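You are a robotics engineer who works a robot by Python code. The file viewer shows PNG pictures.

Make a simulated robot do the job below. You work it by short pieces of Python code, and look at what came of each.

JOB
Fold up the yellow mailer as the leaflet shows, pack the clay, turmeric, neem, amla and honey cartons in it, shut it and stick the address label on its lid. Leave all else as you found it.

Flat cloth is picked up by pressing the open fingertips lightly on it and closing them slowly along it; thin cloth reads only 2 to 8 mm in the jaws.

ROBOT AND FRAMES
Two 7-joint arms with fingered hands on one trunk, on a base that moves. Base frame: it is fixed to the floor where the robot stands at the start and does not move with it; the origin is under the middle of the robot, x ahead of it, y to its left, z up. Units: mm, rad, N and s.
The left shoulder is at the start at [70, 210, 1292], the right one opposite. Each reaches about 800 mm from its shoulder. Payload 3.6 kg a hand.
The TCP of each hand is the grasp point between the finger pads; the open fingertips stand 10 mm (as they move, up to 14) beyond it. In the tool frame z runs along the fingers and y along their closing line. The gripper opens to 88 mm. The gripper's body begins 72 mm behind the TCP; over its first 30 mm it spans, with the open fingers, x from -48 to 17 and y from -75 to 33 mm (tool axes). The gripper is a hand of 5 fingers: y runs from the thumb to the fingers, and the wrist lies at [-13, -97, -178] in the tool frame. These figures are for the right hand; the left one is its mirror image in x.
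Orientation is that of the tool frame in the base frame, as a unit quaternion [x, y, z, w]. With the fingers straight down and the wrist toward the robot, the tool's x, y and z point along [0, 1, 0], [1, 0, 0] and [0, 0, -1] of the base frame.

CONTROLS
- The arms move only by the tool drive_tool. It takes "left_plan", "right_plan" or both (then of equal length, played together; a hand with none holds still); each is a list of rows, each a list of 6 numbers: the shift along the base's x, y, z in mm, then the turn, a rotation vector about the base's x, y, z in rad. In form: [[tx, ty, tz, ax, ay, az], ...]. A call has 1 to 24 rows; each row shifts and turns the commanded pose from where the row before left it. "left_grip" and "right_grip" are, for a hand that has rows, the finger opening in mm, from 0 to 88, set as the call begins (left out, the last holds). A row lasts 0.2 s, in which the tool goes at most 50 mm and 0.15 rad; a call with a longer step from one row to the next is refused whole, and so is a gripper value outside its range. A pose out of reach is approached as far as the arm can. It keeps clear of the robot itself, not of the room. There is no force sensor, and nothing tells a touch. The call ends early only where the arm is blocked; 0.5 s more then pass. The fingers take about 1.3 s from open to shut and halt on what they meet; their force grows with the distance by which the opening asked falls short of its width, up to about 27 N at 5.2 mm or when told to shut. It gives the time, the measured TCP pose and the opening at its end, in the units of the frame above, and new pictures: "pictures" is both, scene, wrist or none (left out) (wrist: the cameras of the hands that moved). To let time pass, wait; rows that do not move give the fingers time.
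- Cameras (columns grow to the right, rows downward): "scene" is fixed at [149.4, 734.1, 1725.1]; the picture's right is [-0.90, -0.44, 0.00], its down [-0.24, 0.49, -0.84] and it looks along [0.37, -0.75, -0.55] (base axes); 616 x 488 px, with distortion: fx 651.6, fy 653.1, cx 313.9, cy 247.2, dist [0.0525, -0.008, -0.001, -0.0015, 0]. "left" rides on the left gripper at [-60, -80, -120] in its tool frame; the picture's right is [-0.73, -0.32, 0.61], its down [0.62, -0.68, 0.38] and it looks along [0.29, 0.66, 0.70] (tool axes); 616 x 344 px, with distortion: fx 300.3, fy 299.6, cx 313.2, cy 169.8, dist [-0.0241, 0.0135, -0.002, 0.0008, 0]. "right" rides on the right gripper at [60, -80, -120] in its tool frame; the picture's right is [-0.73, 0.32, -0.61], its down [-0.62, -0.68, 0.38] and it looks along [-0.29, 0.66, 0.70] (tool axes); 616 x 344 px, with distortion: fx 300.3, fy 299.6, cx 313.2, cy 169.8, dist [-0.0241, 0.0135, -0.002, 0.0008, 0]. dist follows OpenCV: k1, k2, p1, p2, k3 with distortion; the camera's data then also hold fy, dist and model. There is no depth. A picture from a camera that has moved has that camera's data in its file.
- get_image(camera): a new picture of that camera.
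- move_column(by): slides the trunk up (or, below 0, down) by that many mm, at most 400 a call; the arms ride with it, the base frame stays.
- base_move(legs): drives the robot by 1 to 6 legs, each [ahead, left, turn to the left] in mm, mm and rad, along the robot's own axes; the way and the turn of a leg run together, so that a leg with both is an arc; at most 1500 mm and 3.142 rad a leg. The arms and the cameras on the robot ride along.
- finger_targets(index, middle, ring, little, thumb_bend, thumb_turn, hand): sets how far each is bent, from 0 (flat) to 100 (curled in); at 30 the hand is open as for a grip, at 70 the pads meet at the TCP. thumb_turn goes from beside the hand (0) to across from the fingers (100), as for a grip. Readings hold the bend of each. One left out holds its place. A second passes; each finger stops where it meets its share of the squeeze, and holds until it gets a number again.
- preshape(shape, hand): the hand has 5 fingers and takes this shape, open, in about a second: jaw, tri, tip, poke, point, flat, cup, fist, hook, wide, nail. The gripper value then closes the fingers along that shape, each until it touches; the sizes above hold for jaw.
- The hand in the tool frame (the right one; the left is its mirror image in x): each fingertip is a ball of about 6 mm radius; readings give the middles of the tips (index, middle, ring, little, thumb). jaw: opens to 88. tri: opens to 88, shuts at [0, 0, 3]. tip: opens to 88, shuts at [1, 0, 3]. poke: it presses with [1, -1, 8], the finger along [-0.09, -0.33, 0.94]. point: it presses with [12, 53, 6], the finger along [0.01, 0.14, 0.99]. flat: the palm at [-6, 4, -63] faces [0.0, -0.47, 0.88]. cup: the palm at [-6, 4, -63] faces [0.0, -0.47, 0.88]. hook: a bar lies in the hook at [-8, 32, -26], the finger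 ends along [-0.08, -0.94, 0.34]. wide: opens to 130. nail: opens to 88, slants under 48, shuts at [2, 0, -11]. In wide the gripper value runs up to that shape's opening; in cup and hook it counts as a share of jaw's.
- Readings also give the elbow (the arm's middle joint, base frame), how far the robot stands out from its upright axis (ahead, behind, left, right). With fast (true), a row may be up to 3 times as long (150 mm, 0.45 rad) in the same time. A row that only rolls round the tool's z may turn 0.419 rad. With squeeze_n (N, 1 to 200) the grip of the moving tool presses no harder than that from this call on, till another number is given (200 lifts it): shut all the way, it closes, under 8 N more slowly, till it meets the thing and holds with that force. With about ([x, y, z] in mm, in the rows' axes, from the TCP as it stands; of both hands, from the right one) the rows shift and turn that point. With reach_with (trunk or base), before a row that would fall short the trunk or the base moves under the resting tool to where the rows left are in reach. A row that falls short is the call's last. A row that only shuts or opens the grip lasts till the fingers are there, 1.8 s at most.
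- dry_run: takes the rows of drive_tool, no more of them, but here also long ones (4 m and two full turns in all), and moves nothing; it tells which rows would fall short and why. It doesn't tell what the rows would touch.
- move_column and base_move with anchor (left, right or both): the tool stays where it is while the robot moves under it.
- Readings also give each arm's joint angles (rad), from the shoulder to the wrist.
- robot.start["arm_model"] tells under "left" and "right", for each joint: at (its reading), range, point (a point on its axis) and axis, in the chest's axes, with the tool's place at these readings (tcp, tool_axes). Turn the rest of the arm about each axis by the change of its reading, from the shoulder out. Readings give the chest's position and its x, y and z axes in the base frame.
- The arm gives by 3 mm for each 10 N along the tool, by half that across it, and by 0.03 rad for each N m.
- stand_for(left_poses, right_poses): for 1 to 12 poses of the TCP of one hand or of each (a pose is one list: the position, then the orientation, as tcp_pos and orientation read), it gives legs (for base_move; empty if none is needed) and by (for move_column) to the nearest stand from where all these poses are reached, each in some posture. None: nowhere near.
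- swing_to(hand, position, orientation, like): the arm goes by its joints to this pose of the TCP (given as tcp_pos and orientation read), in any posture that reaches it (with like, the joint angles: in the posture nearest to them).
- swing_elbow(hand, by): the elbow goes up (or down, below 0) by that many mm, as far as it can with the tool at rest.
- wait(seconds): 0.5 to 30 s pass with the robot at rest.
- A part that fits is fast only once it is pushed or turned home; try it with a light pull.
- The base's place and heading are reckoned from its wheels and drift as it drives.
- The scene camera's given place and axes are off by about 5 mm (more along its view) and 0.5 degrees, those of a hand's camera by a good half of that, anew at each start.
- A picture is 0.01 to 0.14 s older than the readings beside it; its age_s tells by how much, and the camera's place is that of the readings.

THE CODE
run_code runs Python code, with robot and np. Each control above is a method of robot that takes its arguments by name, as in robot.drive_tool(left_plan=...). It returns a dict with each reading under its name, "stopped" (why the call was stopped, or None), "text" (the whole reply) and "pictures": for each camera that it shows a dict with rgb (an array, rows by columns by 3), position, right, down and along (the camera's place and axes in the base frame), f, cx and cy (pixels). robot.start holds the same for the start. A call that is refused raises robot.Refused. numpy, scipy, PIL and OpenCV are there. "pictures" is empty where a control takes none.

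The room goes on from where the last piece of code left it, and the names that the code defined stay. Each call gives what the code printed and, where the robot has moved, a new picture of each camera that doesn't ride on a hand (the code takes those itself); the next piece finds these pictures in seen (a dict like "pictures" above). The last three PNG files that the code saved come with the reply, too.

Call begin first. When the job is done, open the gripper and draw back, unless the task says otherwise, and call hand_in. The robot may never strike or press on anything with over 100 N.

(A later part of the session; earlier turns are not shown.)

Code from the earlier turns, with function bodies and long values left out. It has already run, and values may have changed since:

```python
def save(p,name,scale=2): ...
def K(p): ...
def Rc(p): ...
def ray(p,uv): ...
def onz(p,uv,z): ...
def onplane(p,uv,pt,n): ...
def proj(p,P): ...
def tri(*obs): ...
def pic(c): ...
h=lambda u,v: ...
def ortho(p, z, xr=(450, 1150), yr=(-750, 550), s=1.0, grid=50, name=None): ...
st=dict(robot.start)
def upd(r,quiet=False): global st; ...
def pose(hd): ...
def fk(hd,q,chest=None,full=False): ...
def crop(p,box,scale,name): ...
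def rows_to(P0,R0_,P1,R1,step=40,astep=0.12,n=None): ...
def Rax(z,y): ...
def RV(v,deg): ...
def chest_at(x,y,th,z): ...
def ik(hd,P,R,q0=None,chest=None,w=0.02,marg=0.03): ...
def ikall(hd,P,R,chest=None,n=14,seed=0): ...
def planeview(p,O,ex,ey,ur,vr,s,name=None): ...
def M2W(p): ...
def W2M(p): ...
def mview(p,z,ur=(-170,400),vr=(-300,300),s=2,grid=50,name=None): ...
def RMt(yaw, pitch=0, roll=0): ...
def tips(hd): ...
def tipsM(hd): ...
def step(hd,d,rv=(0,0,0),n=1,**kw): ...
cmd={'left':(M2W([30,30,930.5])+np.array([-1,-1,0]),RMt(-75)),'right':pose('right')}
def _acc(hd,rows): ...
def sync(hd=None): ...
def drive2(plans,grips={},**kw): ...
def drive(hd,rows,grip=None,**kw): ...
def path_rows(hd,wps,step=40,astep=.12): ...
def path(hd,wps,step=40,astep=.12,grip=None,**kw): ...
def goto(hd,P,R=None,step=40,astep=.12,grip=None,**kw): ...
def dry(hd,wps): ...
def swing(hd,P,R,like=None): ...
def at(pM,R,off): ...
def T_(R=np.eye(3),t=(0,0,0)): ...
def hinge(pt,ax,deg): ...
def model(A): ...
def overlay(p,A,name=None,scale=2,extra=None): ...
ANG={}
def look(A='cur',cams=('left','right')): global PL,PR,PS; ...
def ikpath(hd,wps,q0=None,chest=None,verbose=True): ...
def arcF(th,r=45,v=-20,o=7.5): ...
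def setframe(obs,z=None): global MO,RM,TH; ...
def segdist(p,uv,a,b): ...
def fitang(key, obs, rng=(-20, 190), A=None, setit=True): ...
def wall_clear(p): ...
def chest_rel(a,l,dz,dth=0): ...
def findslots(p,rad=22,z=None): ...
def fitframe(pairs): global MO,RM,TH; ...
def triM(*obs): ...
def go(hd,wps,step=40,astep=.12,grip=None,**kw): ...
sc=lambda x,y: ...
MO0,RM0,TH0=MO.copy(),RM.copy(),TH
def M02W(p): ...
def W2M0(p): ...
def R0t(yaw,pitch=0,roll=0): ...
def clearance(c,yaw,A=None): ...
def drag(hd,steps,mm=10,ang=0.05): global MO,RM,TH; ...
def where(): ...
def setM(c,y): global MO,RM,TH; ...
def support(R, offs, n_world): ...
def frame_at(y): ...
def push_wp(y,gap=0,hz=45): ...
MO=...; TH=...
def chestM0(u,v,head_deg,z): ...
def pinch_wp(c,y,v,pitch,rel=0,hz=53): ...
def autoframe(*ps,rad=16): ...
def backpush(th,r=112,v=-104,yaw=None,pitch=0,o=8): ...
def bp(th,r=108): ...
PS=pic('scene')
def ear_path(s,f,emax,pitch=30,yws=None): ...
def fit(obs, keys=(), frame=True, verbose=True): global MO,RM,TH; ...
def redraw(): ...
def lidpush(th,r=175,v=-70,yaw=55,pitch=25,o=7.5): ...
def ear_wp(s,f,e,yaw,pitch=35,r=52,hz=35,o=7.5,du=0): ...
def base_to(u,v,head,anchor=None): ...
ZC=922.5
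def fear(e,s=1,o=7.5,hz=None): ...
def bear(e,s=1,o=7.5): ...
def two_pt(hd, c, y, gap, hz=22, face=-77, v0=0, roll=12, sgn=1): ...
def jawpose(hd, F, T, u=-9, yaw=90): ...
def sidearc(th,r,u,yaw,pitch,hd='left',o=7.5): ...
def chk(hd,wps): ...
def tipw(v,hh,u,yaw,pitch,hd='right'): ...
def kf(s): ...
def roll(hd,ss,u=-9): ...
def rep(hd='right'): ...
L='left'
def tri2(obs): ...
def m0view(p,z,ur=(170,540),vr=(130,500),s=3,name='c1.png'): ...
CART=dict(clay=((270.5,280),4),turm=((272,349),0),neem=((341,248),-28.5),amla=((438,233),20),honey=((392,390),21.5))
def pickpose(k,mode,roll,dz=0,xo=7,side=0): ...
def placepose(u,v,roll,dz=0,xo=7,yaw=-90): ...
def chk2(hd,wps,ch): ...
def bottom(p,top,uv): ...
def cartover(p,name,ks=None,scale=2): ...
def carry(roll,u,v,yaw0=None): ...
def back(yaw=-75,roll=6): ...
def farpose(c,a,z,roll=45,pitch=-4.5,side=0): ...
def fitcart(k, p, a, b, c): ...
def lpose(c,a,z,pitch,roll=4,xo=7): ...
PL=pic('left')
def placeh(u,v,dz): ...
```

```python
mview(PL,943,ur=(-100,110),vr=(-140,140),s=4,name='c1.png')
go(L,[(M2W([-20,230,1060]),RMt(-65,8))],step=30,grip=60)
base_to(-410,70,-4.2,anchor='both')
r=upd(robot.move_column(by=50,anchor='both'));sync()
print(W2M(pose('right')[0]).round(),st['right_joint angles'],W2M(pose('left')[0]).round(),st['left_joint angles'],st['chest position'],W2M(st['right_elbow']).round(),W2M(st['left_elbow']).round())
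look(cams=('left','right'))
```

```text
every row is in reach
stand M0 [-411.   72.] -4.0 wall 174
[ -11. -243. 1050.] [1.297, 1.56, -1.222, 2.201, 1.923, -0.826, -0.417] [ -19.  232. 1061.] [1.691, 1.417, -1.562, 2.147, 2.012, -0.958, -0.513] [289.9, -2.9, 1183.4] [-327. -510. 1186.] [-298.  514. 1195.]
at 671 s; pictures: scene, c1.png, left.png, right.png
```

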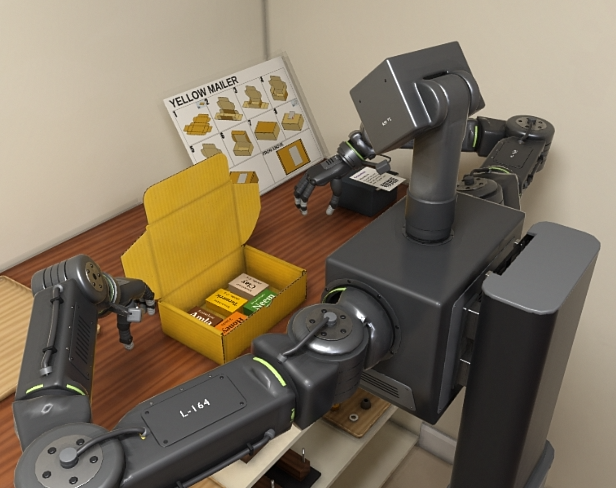

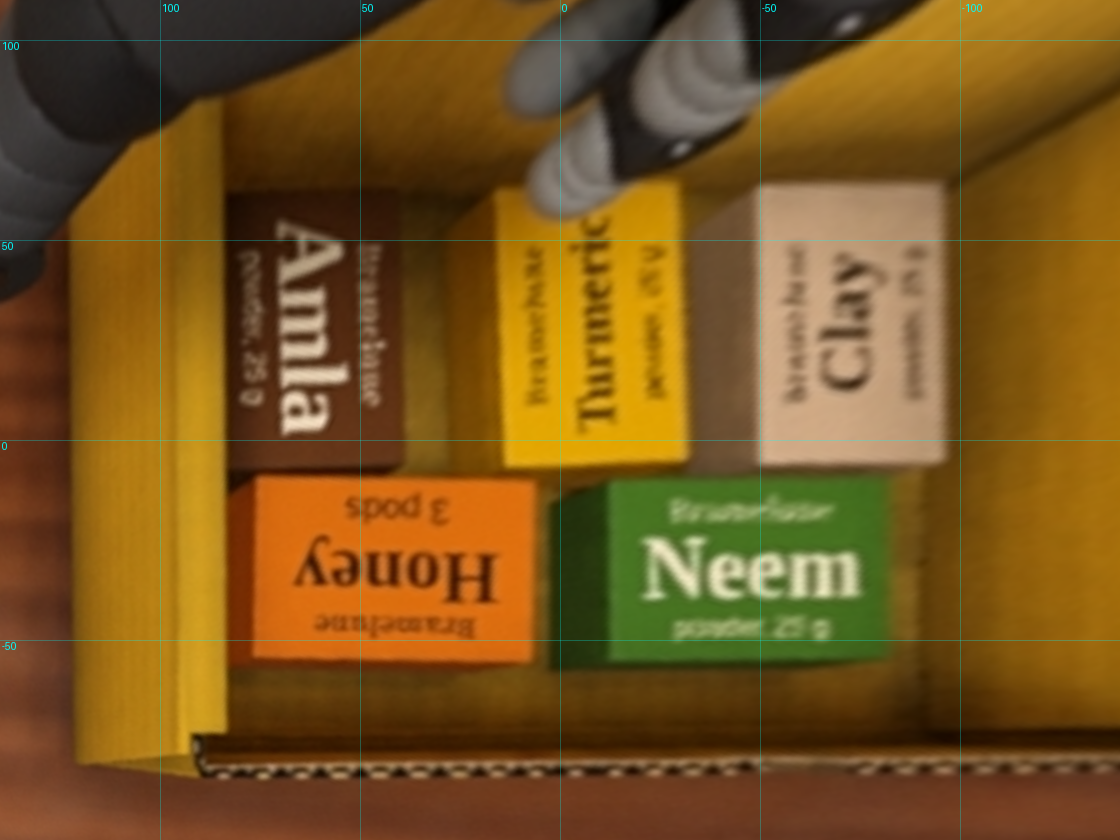

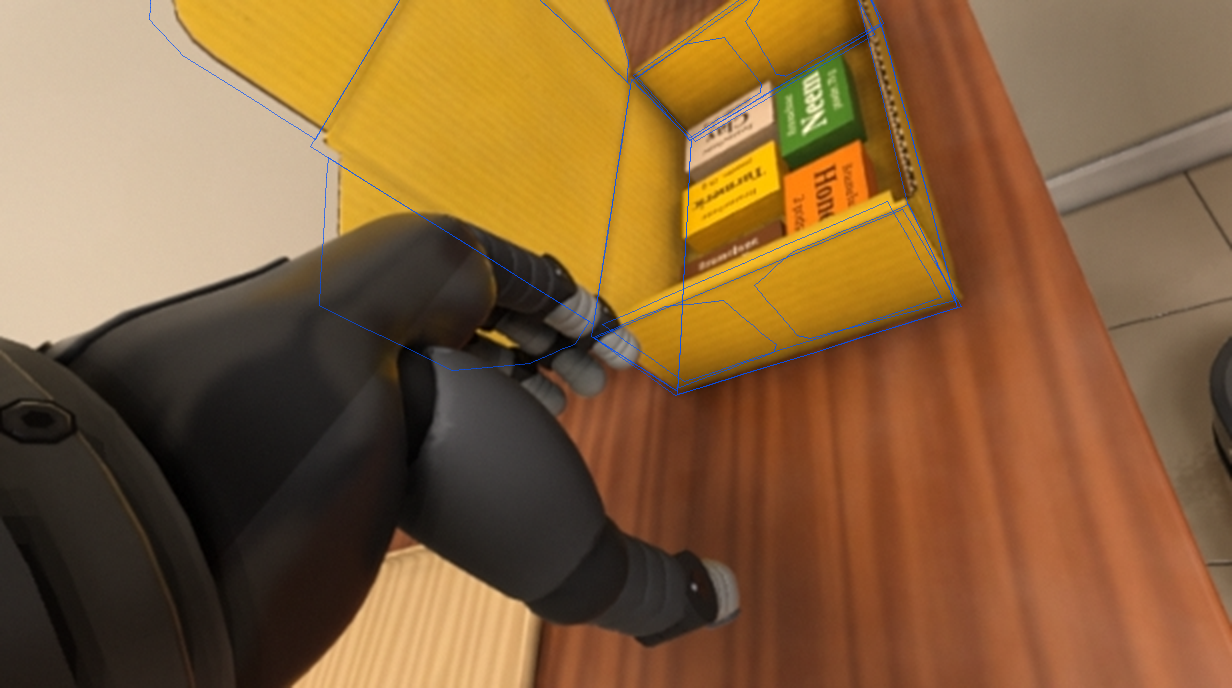

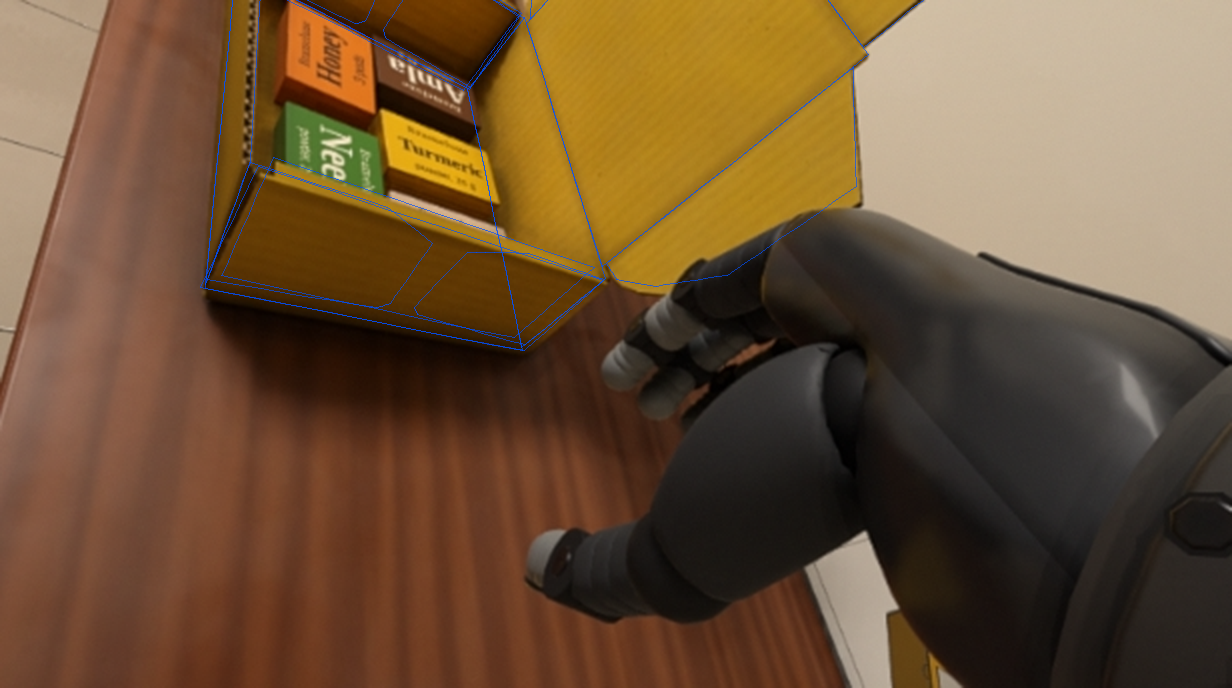

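```python
setM(W2M0(MO)[:2]+[0,-1.2],np.degrees(TH-TH0))
R=RMt(83)
go('right',[(M2W([-30,-120,1060]),RMt(72,4)),(M2W([-36,-10,1040]),R),(M2W([-36,-3,962]),R)],grip=66,step=35)
go('right',[(M2W([-36,-3,947.5]),R)],step=4)
print(W2M(pose('right')[0]).round(1),tipsM('right').round(1),st['right_joint angles'])
go(L,[(M2W([20,300,1010]),RMt(-72,26))],step=30)
upd(robot.preshape(shape='flat',hand=L))
upd(robot.finger_targets(index=0,middle=100,ring=100,little=100,hand=L));upd(robot.wait(seconds=0.8))
print(st['left_bend'],st['left_fingertips'],st['left_joint angles'])
look(cams=('left','right','scene'))
```

```text
every row is in reach
every row is in reach
[-37.   -2.3 951.1] [[-37.4  37.3 947.6]
 [-23.8  35.6 948. ]
 [ -9.2  32.9 950.5]
 [  2.3  31.4 963.8]
 [-42.  -41.3 947.8]] [1.286, 0.721, -1.435, 2.114, 1.403, -0.983, -0.073]
every row is in reach
[0.0, 25.0, 29.0, 48.0, 34.0, 18.0] [[-9.7, 81.1, -20.7], [11.2, 55.6, 6.4], [28.8, 49.5, 0.8], [48.8, 28.6, -10.7], [-35.0, 46.4, -38.5]] [1.426, 1.44, -1.583, 1.756, 2.623, -0.951, -1.414]
at 680 s; pictures: scene, left.png, right.png, scene.png
```

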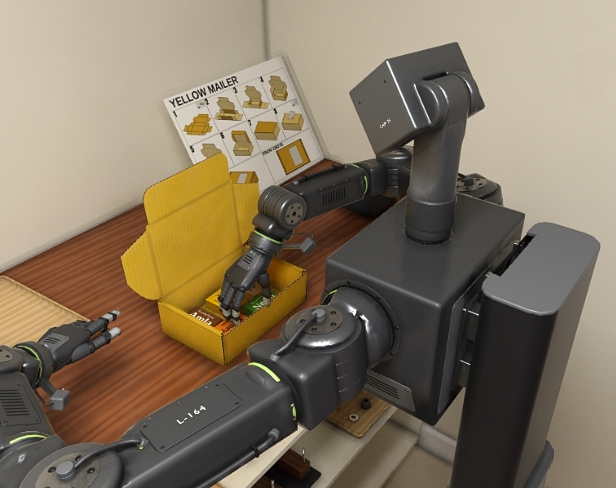

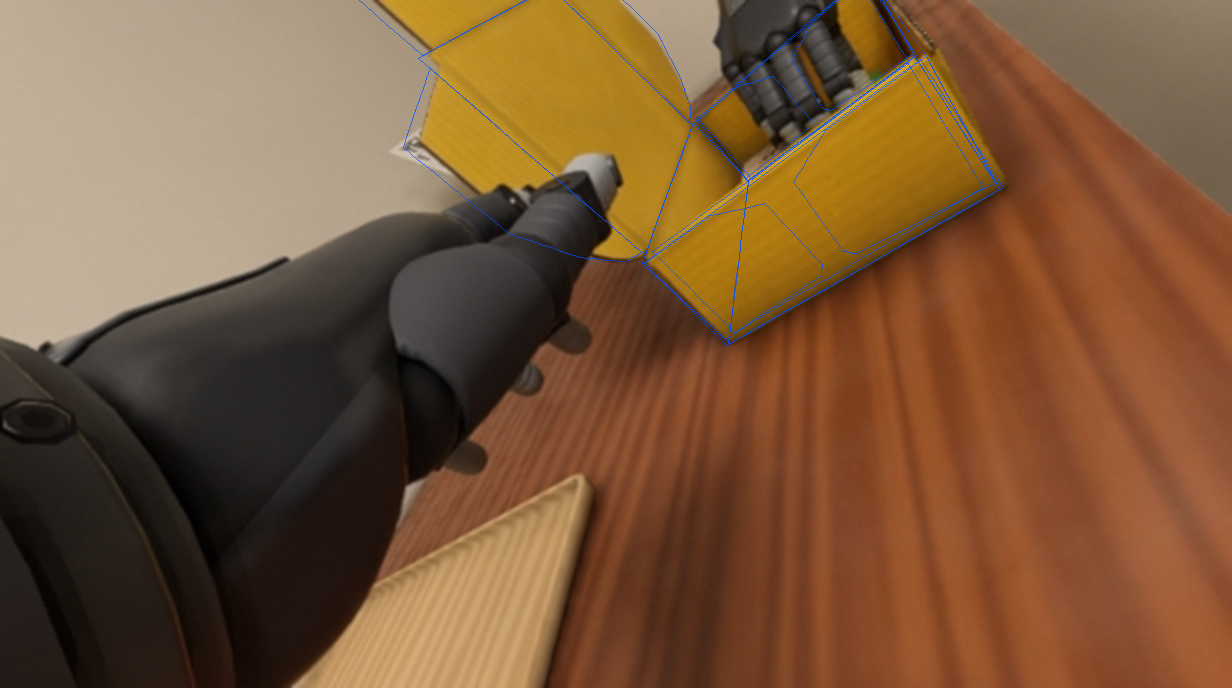

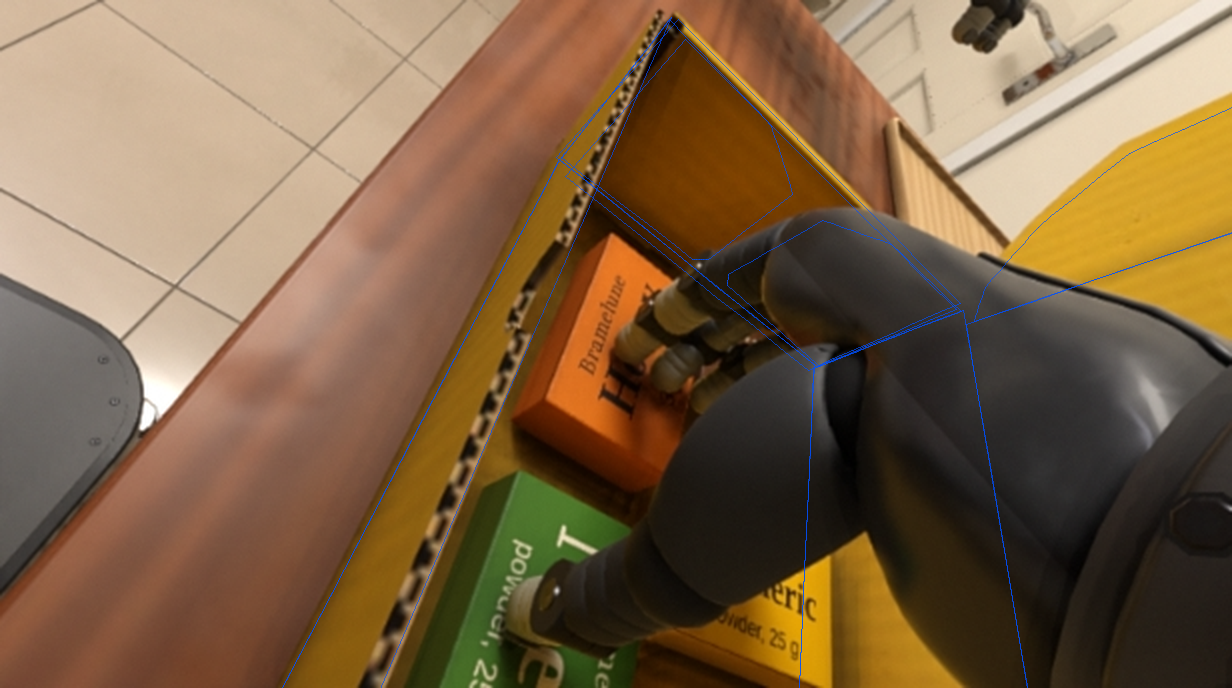

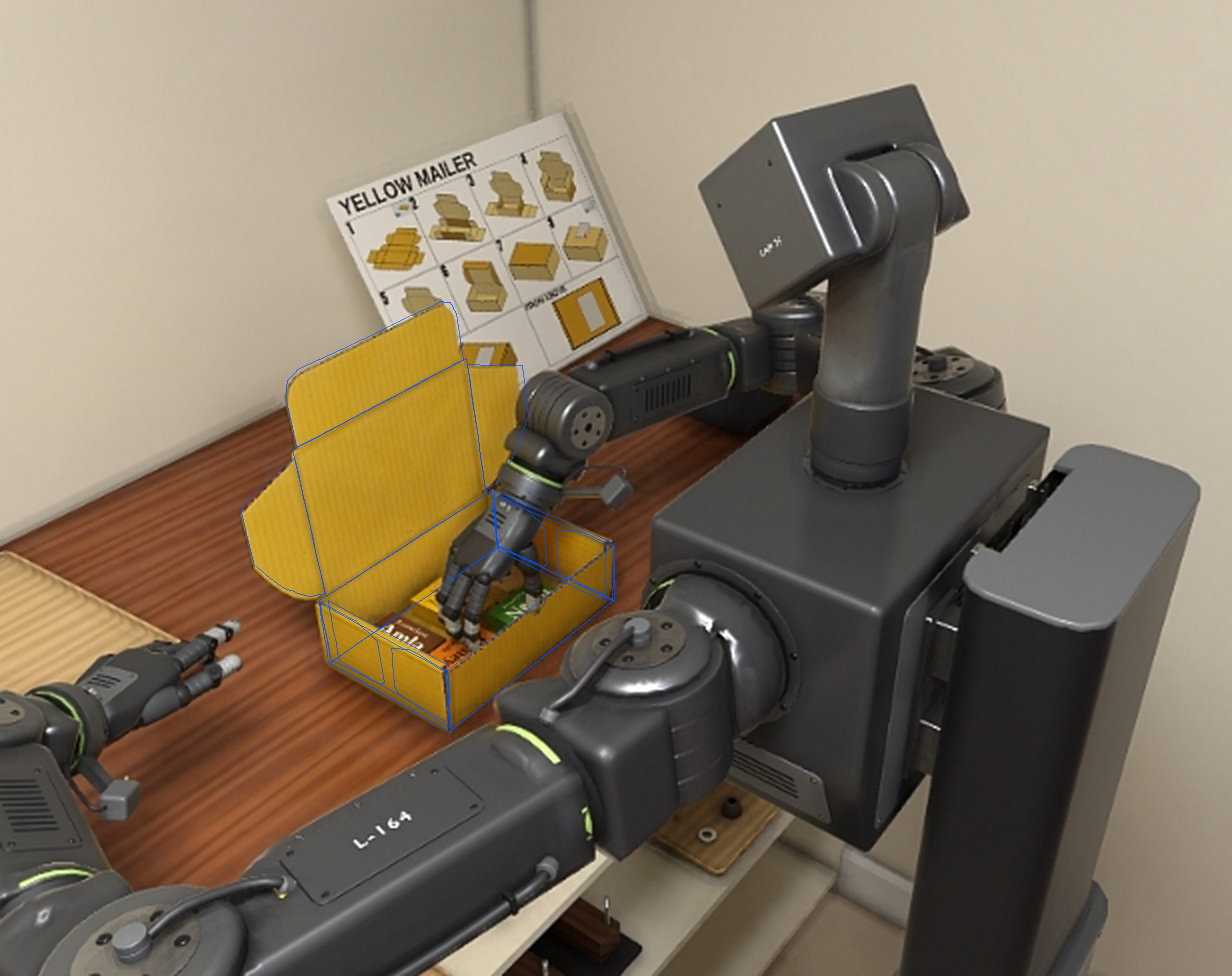

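```python
step(L,[0,0,0],n=1,squeeze_n=200)
upd(robot.finger_targets(index=0,middle=100,ring=100,little=100,hand=L));upd(robot.wait(seconds=1.5))
print(st['left_bend'],st['left_fingertips'],st['left_shape'])
look(cams=('scene',));crop(PS,(0,280,160,420),7,'c1.png')
```

```text
[0.0, 98.0, 99.0, 100.0, 34.0, 19.0] [[-9.7, 81.1, -20.7], [8.4, -8.8, -45.6], [20.2, -10.1, -51.0], [33.2, -9.6, -56.7], [-35.0, 46.4, -38.5]] fingers
at 684 s; pictures: scene, scene.png, c1.png
```

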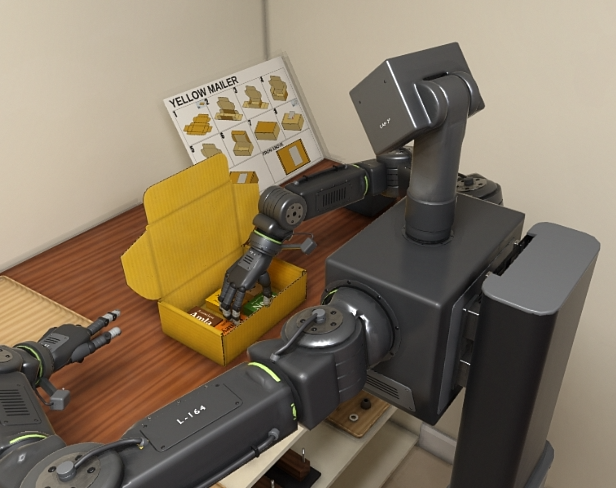

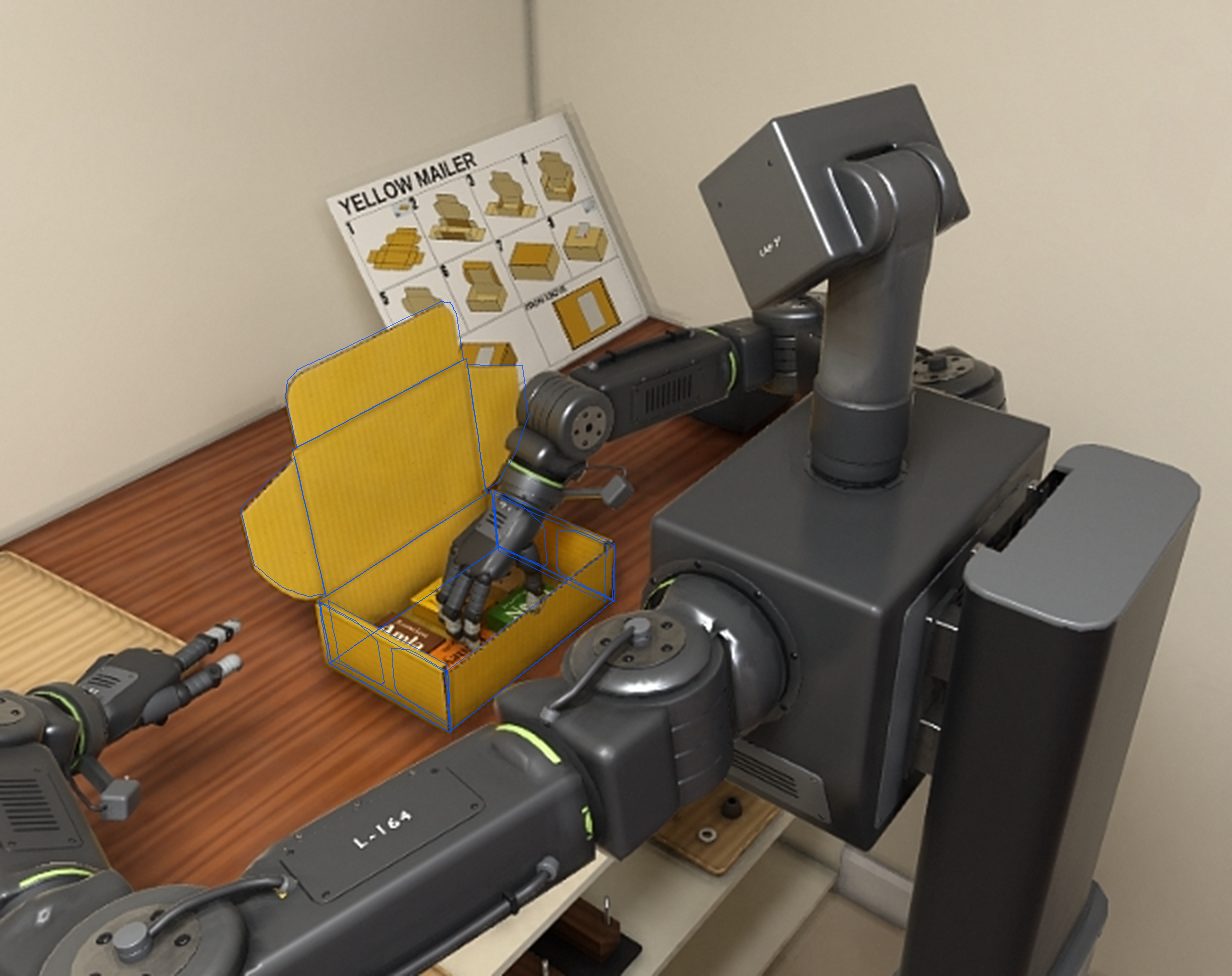

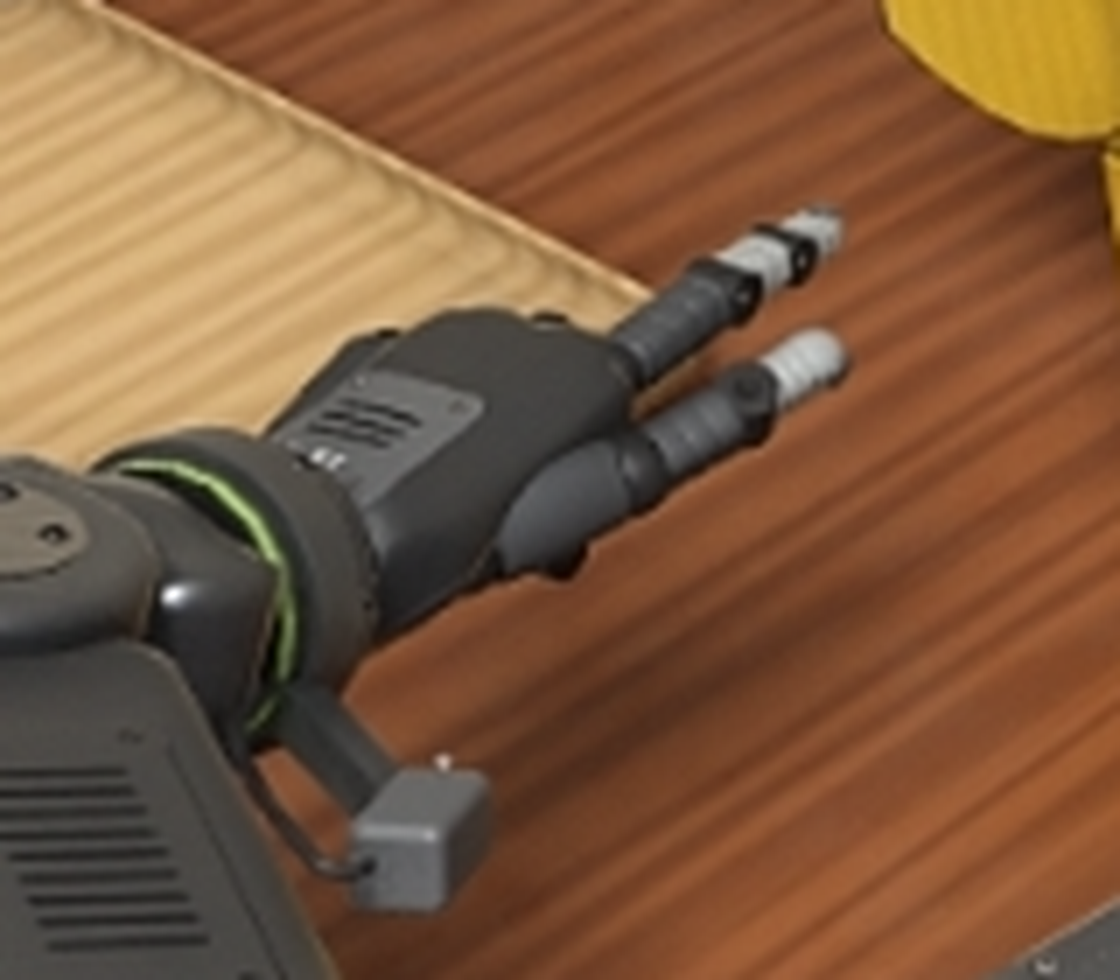

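```python
PIDX={'left':np.array([-9.7,81.1,-20.7]),'right':np.array([9.7,81.1,-20.7])}
def wingpt(w,lam,s=52,d=38,o=7.5):
    w=np.radians(w);l=np.radians(lam);f=d*np.sin(w)-o*np.cos(w)
    return np.array([80-s*np.sin(l)-f*np.cos(l),108+d*np.cos(w)+o*np.sin(w),ZC+71+s*np.cos(l)-f*np.sin(l)])
def wingwp(hd,w,lam,yaw=80,pitch=22,**kw):
    s=1 if hd=='left' else -1;p=wingpt(w,lam,**kw);p[1]*=s
    return at(p,RMt(-s*yaw,pitch),PIDX[hd])
pre=[at([98,215,ZC+122],RMt(-78,22),PIDX[L]),at([104,147,ZC+122],RMt(-80,22),PIDX[L])]
sw=[wingwp(L,0,-4),wingwp(L,20,4),wingwp(L,45,12)]
chk(L,pre+sw+[wingwp(L,90,4),wingwp(L,135,-22,yaw=70)])
go(L,pre,step=20);print(tipsM(L)[0].round(1))
go(L,sw,step=7);print(tipsM(L)[0].round(1),wingpt(45,12).round(1))
A=dict(ANG);A.update(WL=45,L=12,B=90,WR=10)
look(A,cams=('left','scene'))
```

```text
[ 1.46  1.11 -1.6   1.38  2.58 -1.1  -1.44] 0.0 0.0 elb [-213.  484. 1164.] wr [  73.  439. 1123.] wall 1166 1121
[ 1.47  1.01 -1.62  1.45  2.54 -0.98 -1.35] 0.0 0.0 elb [-187.  466. 1163.] wr [  87.  371. 1123.] wall 1148 1054
[ 1.48  1.05 -1.62  1.52  2.53 -0.96 -1.34] 0.0 0.0 elb [-197.  473. 1164.] wr [  74.  370. 1124.] wall 1155 1053
[ 1.48  1.11 -1.63  1.62  2.51 -0.92 -1.32] 0.0 0.0 elb [-213.  484. 1166.] wr [  54.  371. 1124.] wall 1166 1053
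[ 1.47  1.17 -1.65  1.73  2.49 -0.87 -1.29] 0.0 0.0 elb [-228.  492. 1166.] wr [  31.  365. 1119.] wall 1174 1047
[ 1.49  1.16 -1.66  1.81  2.45 -0.8  -1.22] 0.0 0.0 elb [-225.  491. 1168.] wr [  22.  340. 1122.] wall 1173 1023
[ 1.59  1.11 -1.75  1.89  2.29 -0.57 -0.93] 0.0 0.0 elb [-212.  484. 1180.] wr [  14.  305. 1133.] wall 1166 987
every row is in reach
[ 103.   144.6 1044.8]
every row is in reach
[  49.9  142.7 1041.6] [  48.1  140.2 1039.9]
at 688 s; pictures: scene, left.png, scene.png
```

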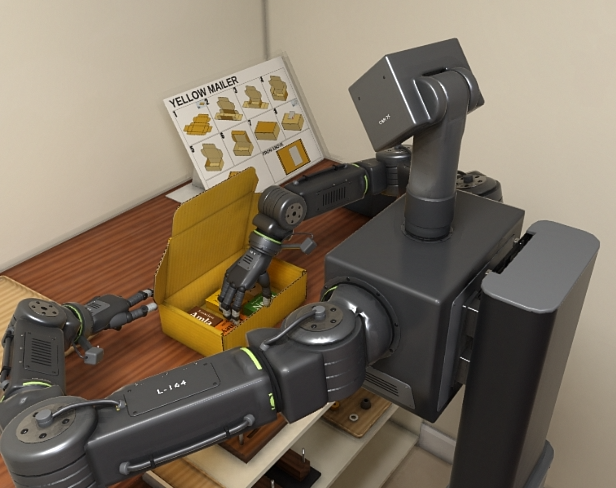

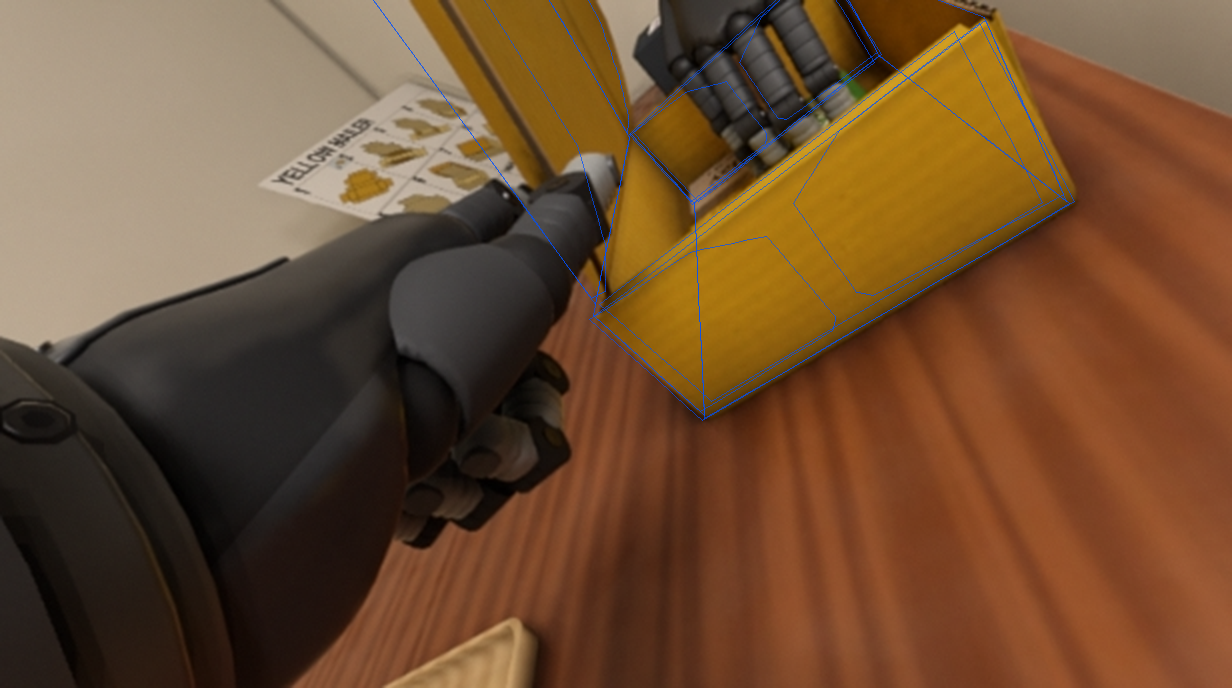

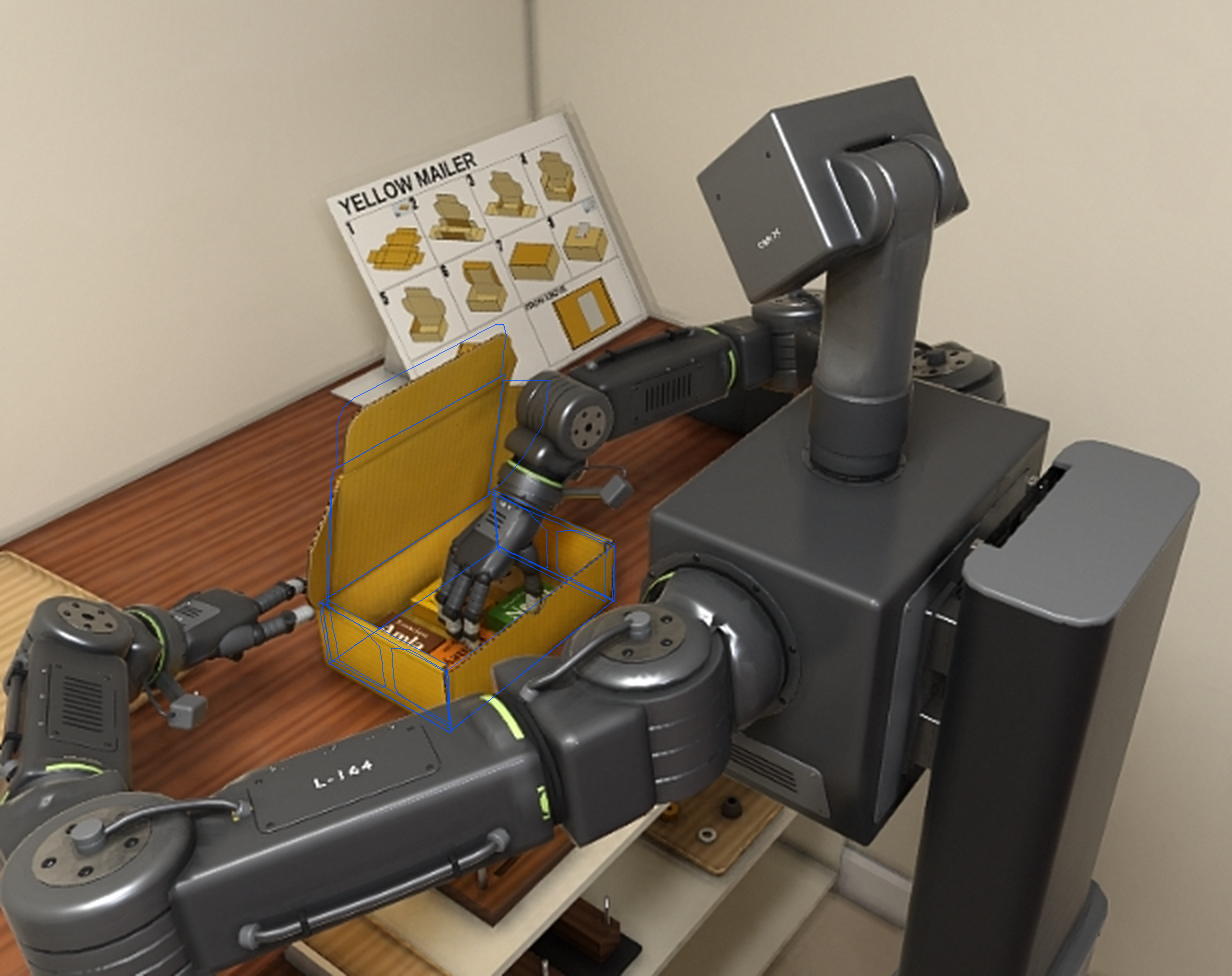

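```python
go(L,[wingwp(L,68,13),wingwp(L,90,7),wingwp(L,112,-4,yaw=76)],step=7);print(tipsM(L)[0].round(1),wingpt(112,-4).round(1))
A=dict(ANG);A.update(WL=110,L=-3,B=88,WR=10)
look(A,cams=('left','right','scene'))
```

```text
every row is in reach
[  49.   100.3 1055.3] [  45.7  100.7 1048. ]
at 692 s; pictures: scene, left.png, right.png, scene.png
```

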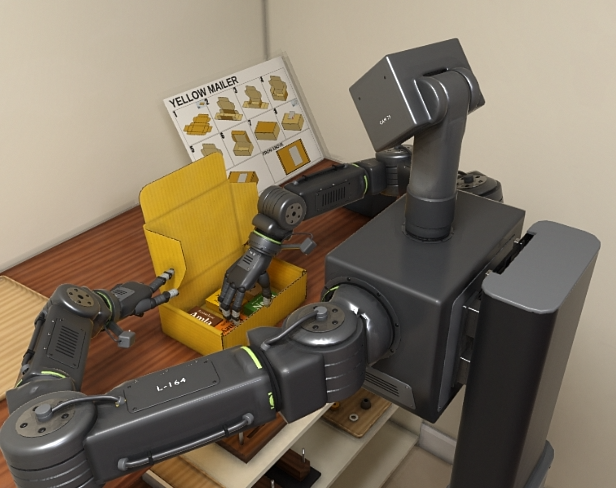

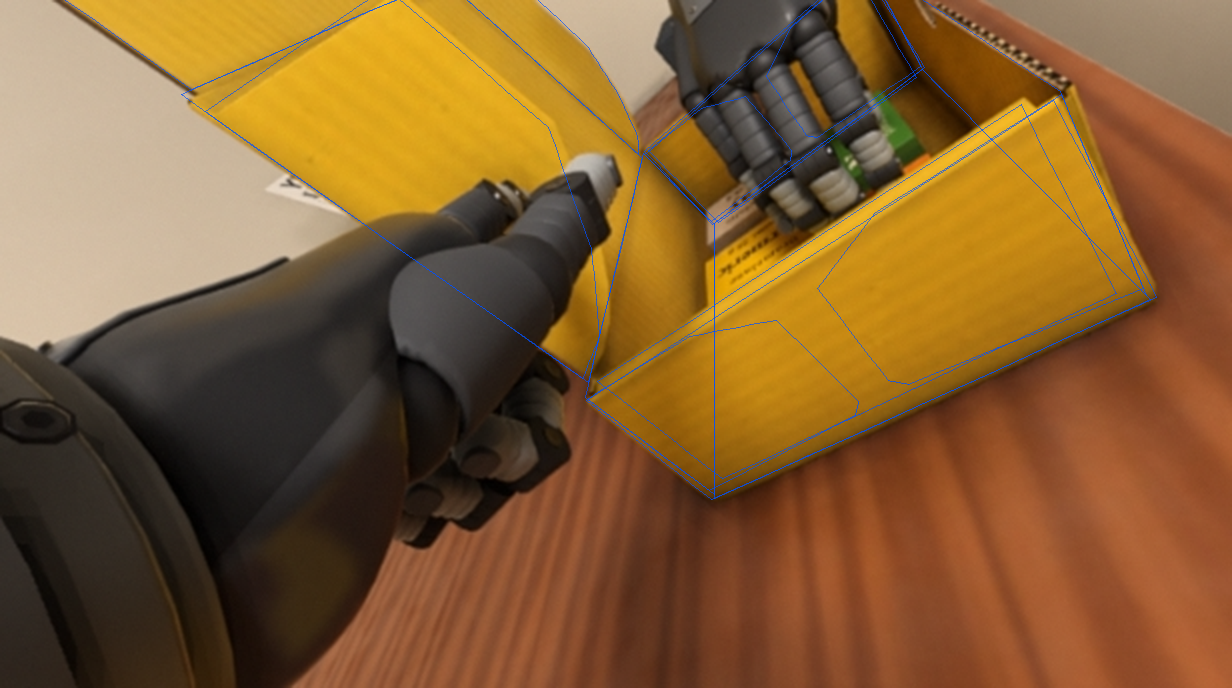

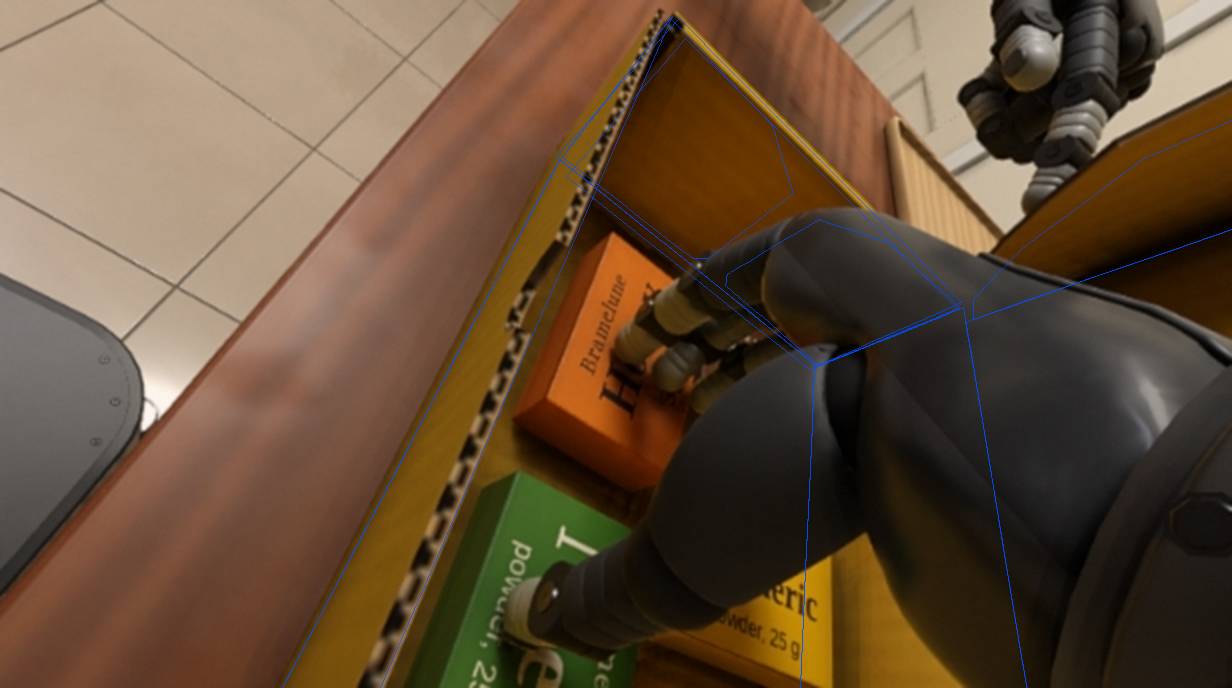

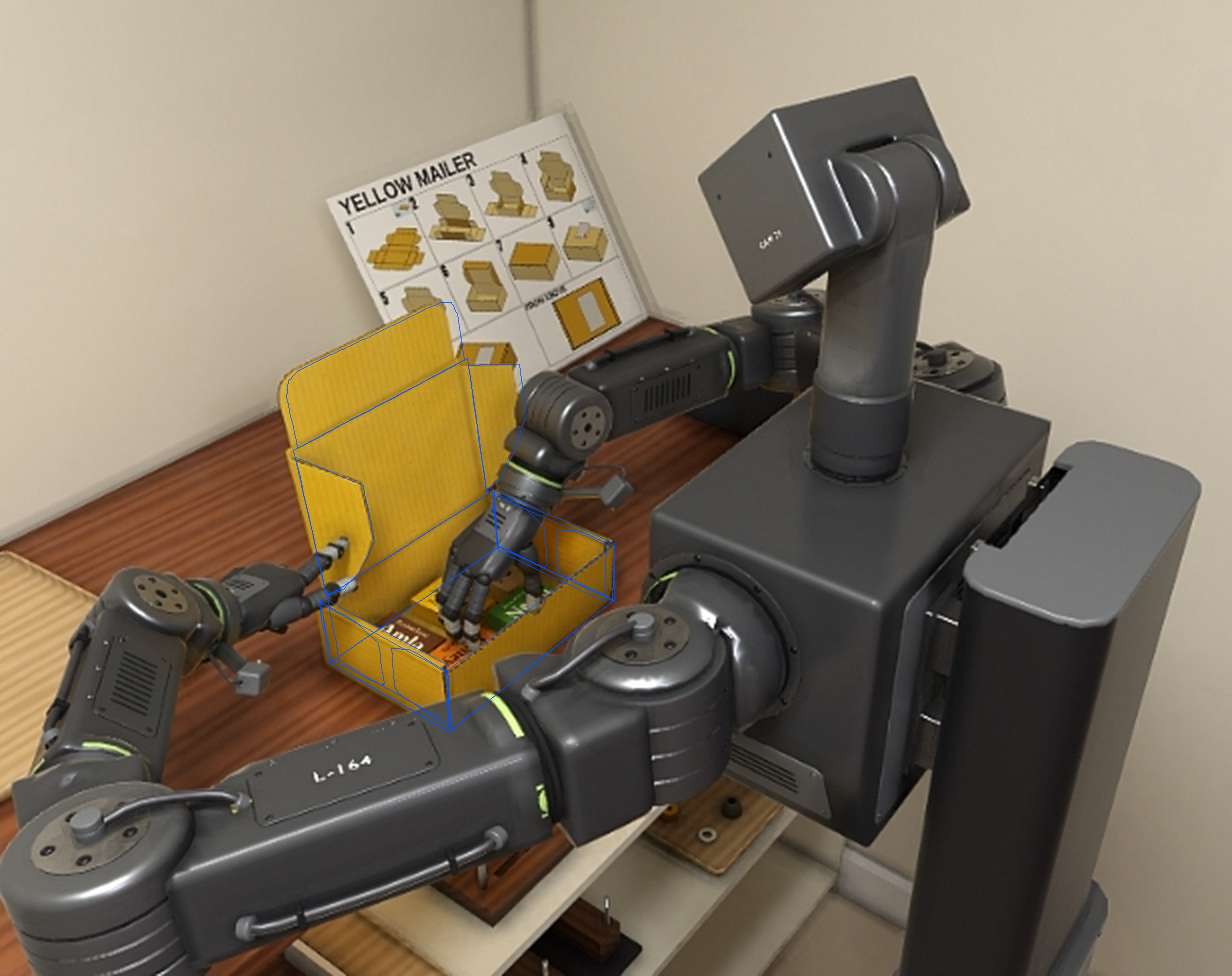

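```python
import inspect
print(ANG)
rep('left'); rep('right')
```

```text
{'F': 87, 'B': 87, 'L': -2, 'WR': 15.6, 'WL': -3.1, 'FR': 91, 'BR': 91.9, 'FL': 92, 'BL': 91, 'SL': 90, 'SR': 90, 'IR': 180, 'IL': 180}
33.7 idx [ 49.  100.3 132.8] mid [ 39.5 192.2 119.3] th [ 10.7 131.5 130.2] off [-0.8 -0.9  1.1]
64.0 idx [-37.3  38.   26.1] mid [-21.9  36.1  26.5] th [-41.9 -41.2  26.6] off [-0.8  1.4  4.2]
at 692 s; pictures: none, as the robot has not moved
```

```python
wps=[wingwp(L,124,-13,yaw=73),wingwp(L,135,-22,yaw=70)]
chk(L,wps)
go(L,wps,step=10,astep=.05)
rep('left');rep('right')
A=dict(ANG);A.update(WL=133,L=-20,WR=10)
look(A)
```

```text
[ 1.51  1.14 -1.68  1.89  2.31 -0.63 -1.  ] 0.0 0.0 elb [-218.  488. 1175.] wr [  13.  314. 1131.] wall 1169 996
[ 1.54  1.11 -1.71  1.89  2.26 -0.57 -0.92] 0.0 0.0 elb [-212.  484. 1179.] wr [  14.  305. 1133.] wall 1166 987
every row is in reach
35.7 idx [ 74.3  87.4 134.2] mid [ 53.  176.6 124. ] th [ 30.3 113.4 134.6] off [-1.8 -1.   0. ]
68.9 idx [-36.8  38.1  26.7] mid [-22.9  36.   26. ] th [-41.4 -40.1  25.9] off [-0.5  1.4  4.8]
at 694 s; pictures: scene, left.png, right.png
```

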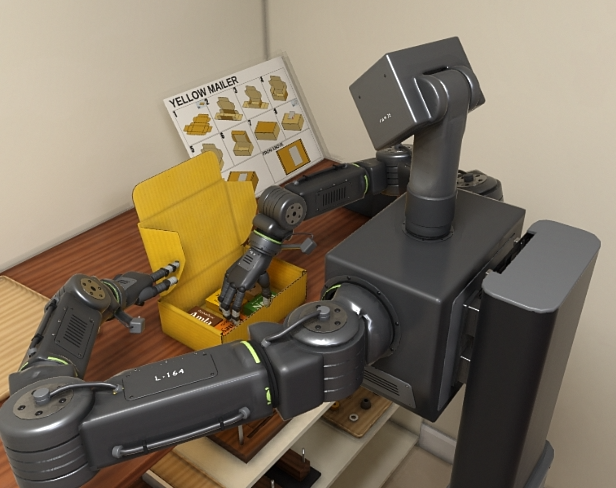

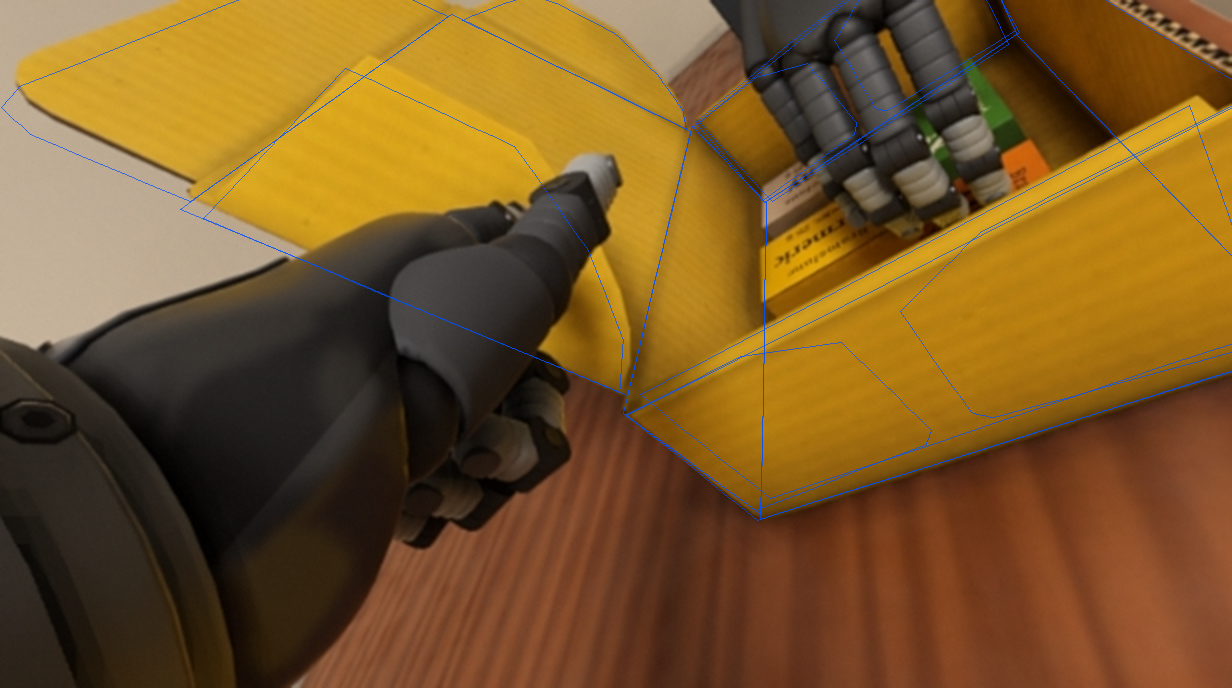

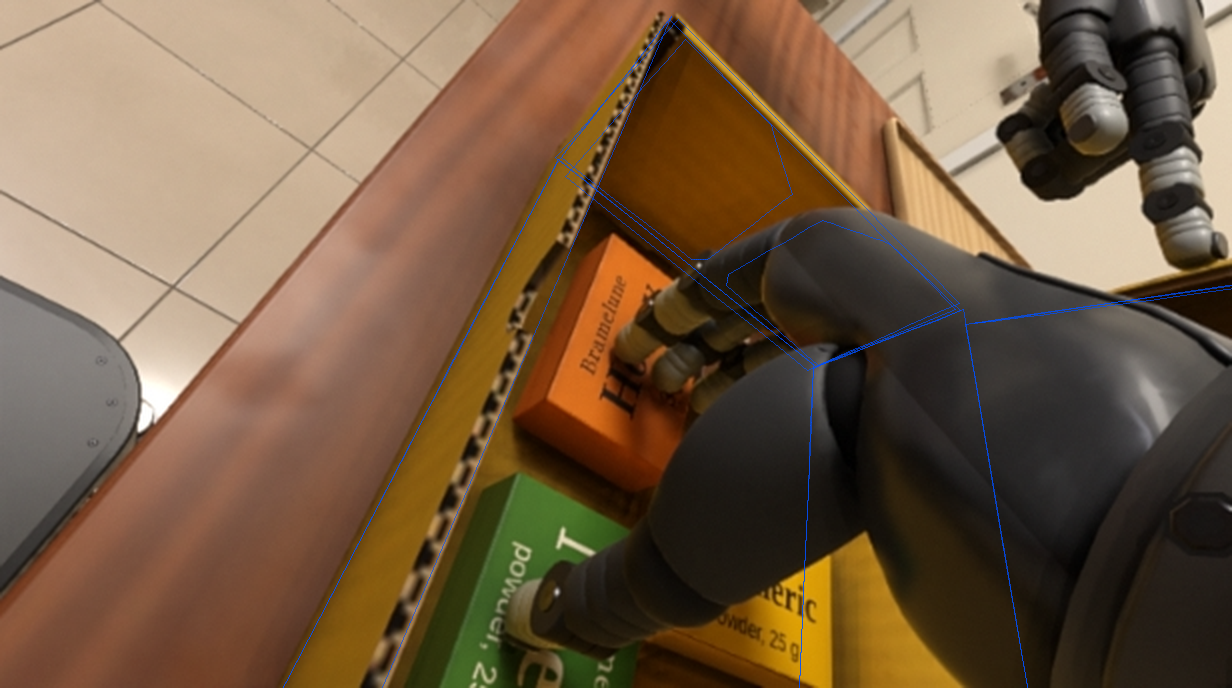

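```python
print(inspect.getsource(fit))
obs=[(PL,(368,58),'WL',4),(PL,(529,140),'WL',3),(PL,(190,193),'L',3)]
crop(PL,(0,0,340,220),4,'c.png')
print(fit(obs,['L','WL'],False))
```

```text
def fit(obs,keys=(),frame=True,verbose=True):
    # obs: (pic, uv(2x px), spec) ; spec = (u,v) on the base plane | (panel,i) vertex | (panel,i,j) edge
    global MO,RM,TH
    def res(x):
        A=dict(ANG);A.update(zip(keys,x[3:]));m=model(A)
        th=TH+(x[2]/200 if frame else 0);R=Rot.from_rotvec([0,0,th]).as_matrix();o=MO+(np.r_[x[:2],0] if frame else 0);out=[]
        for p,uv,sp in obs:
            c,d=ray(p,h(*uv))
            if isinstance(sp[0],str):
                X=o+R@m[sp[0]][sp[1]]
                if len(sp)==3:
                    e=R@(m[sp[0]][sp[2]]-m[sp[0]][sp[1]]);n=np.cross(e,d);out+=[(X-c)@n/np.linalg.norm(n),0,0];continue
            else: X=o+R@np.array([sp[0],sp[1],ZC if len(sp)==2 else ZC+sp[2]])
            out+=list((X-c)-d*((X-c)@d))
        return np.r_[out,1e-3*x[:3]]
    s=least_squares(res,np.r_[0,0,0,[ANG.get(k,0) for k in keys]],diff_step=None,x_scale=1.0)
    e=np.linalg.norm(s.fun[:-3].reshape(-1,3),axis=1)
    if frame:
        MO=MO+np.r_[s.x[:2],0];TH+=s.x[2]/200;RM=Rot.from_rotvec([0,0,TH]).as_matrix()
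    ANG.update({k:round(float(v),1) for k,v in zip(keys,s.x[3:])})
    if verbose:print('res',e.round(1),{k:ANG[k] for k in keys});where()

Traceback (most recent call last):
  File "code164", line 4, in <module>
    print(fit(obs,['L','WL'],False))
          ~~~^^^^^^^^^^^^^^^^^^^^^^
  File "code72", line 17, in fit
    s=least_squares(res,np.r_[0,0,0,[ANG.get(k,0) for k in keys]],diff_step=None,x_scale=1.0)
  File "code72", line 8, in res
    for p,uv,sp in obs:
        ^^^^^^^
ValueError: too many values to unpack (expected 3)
at 694 s; pictures: c.png
```

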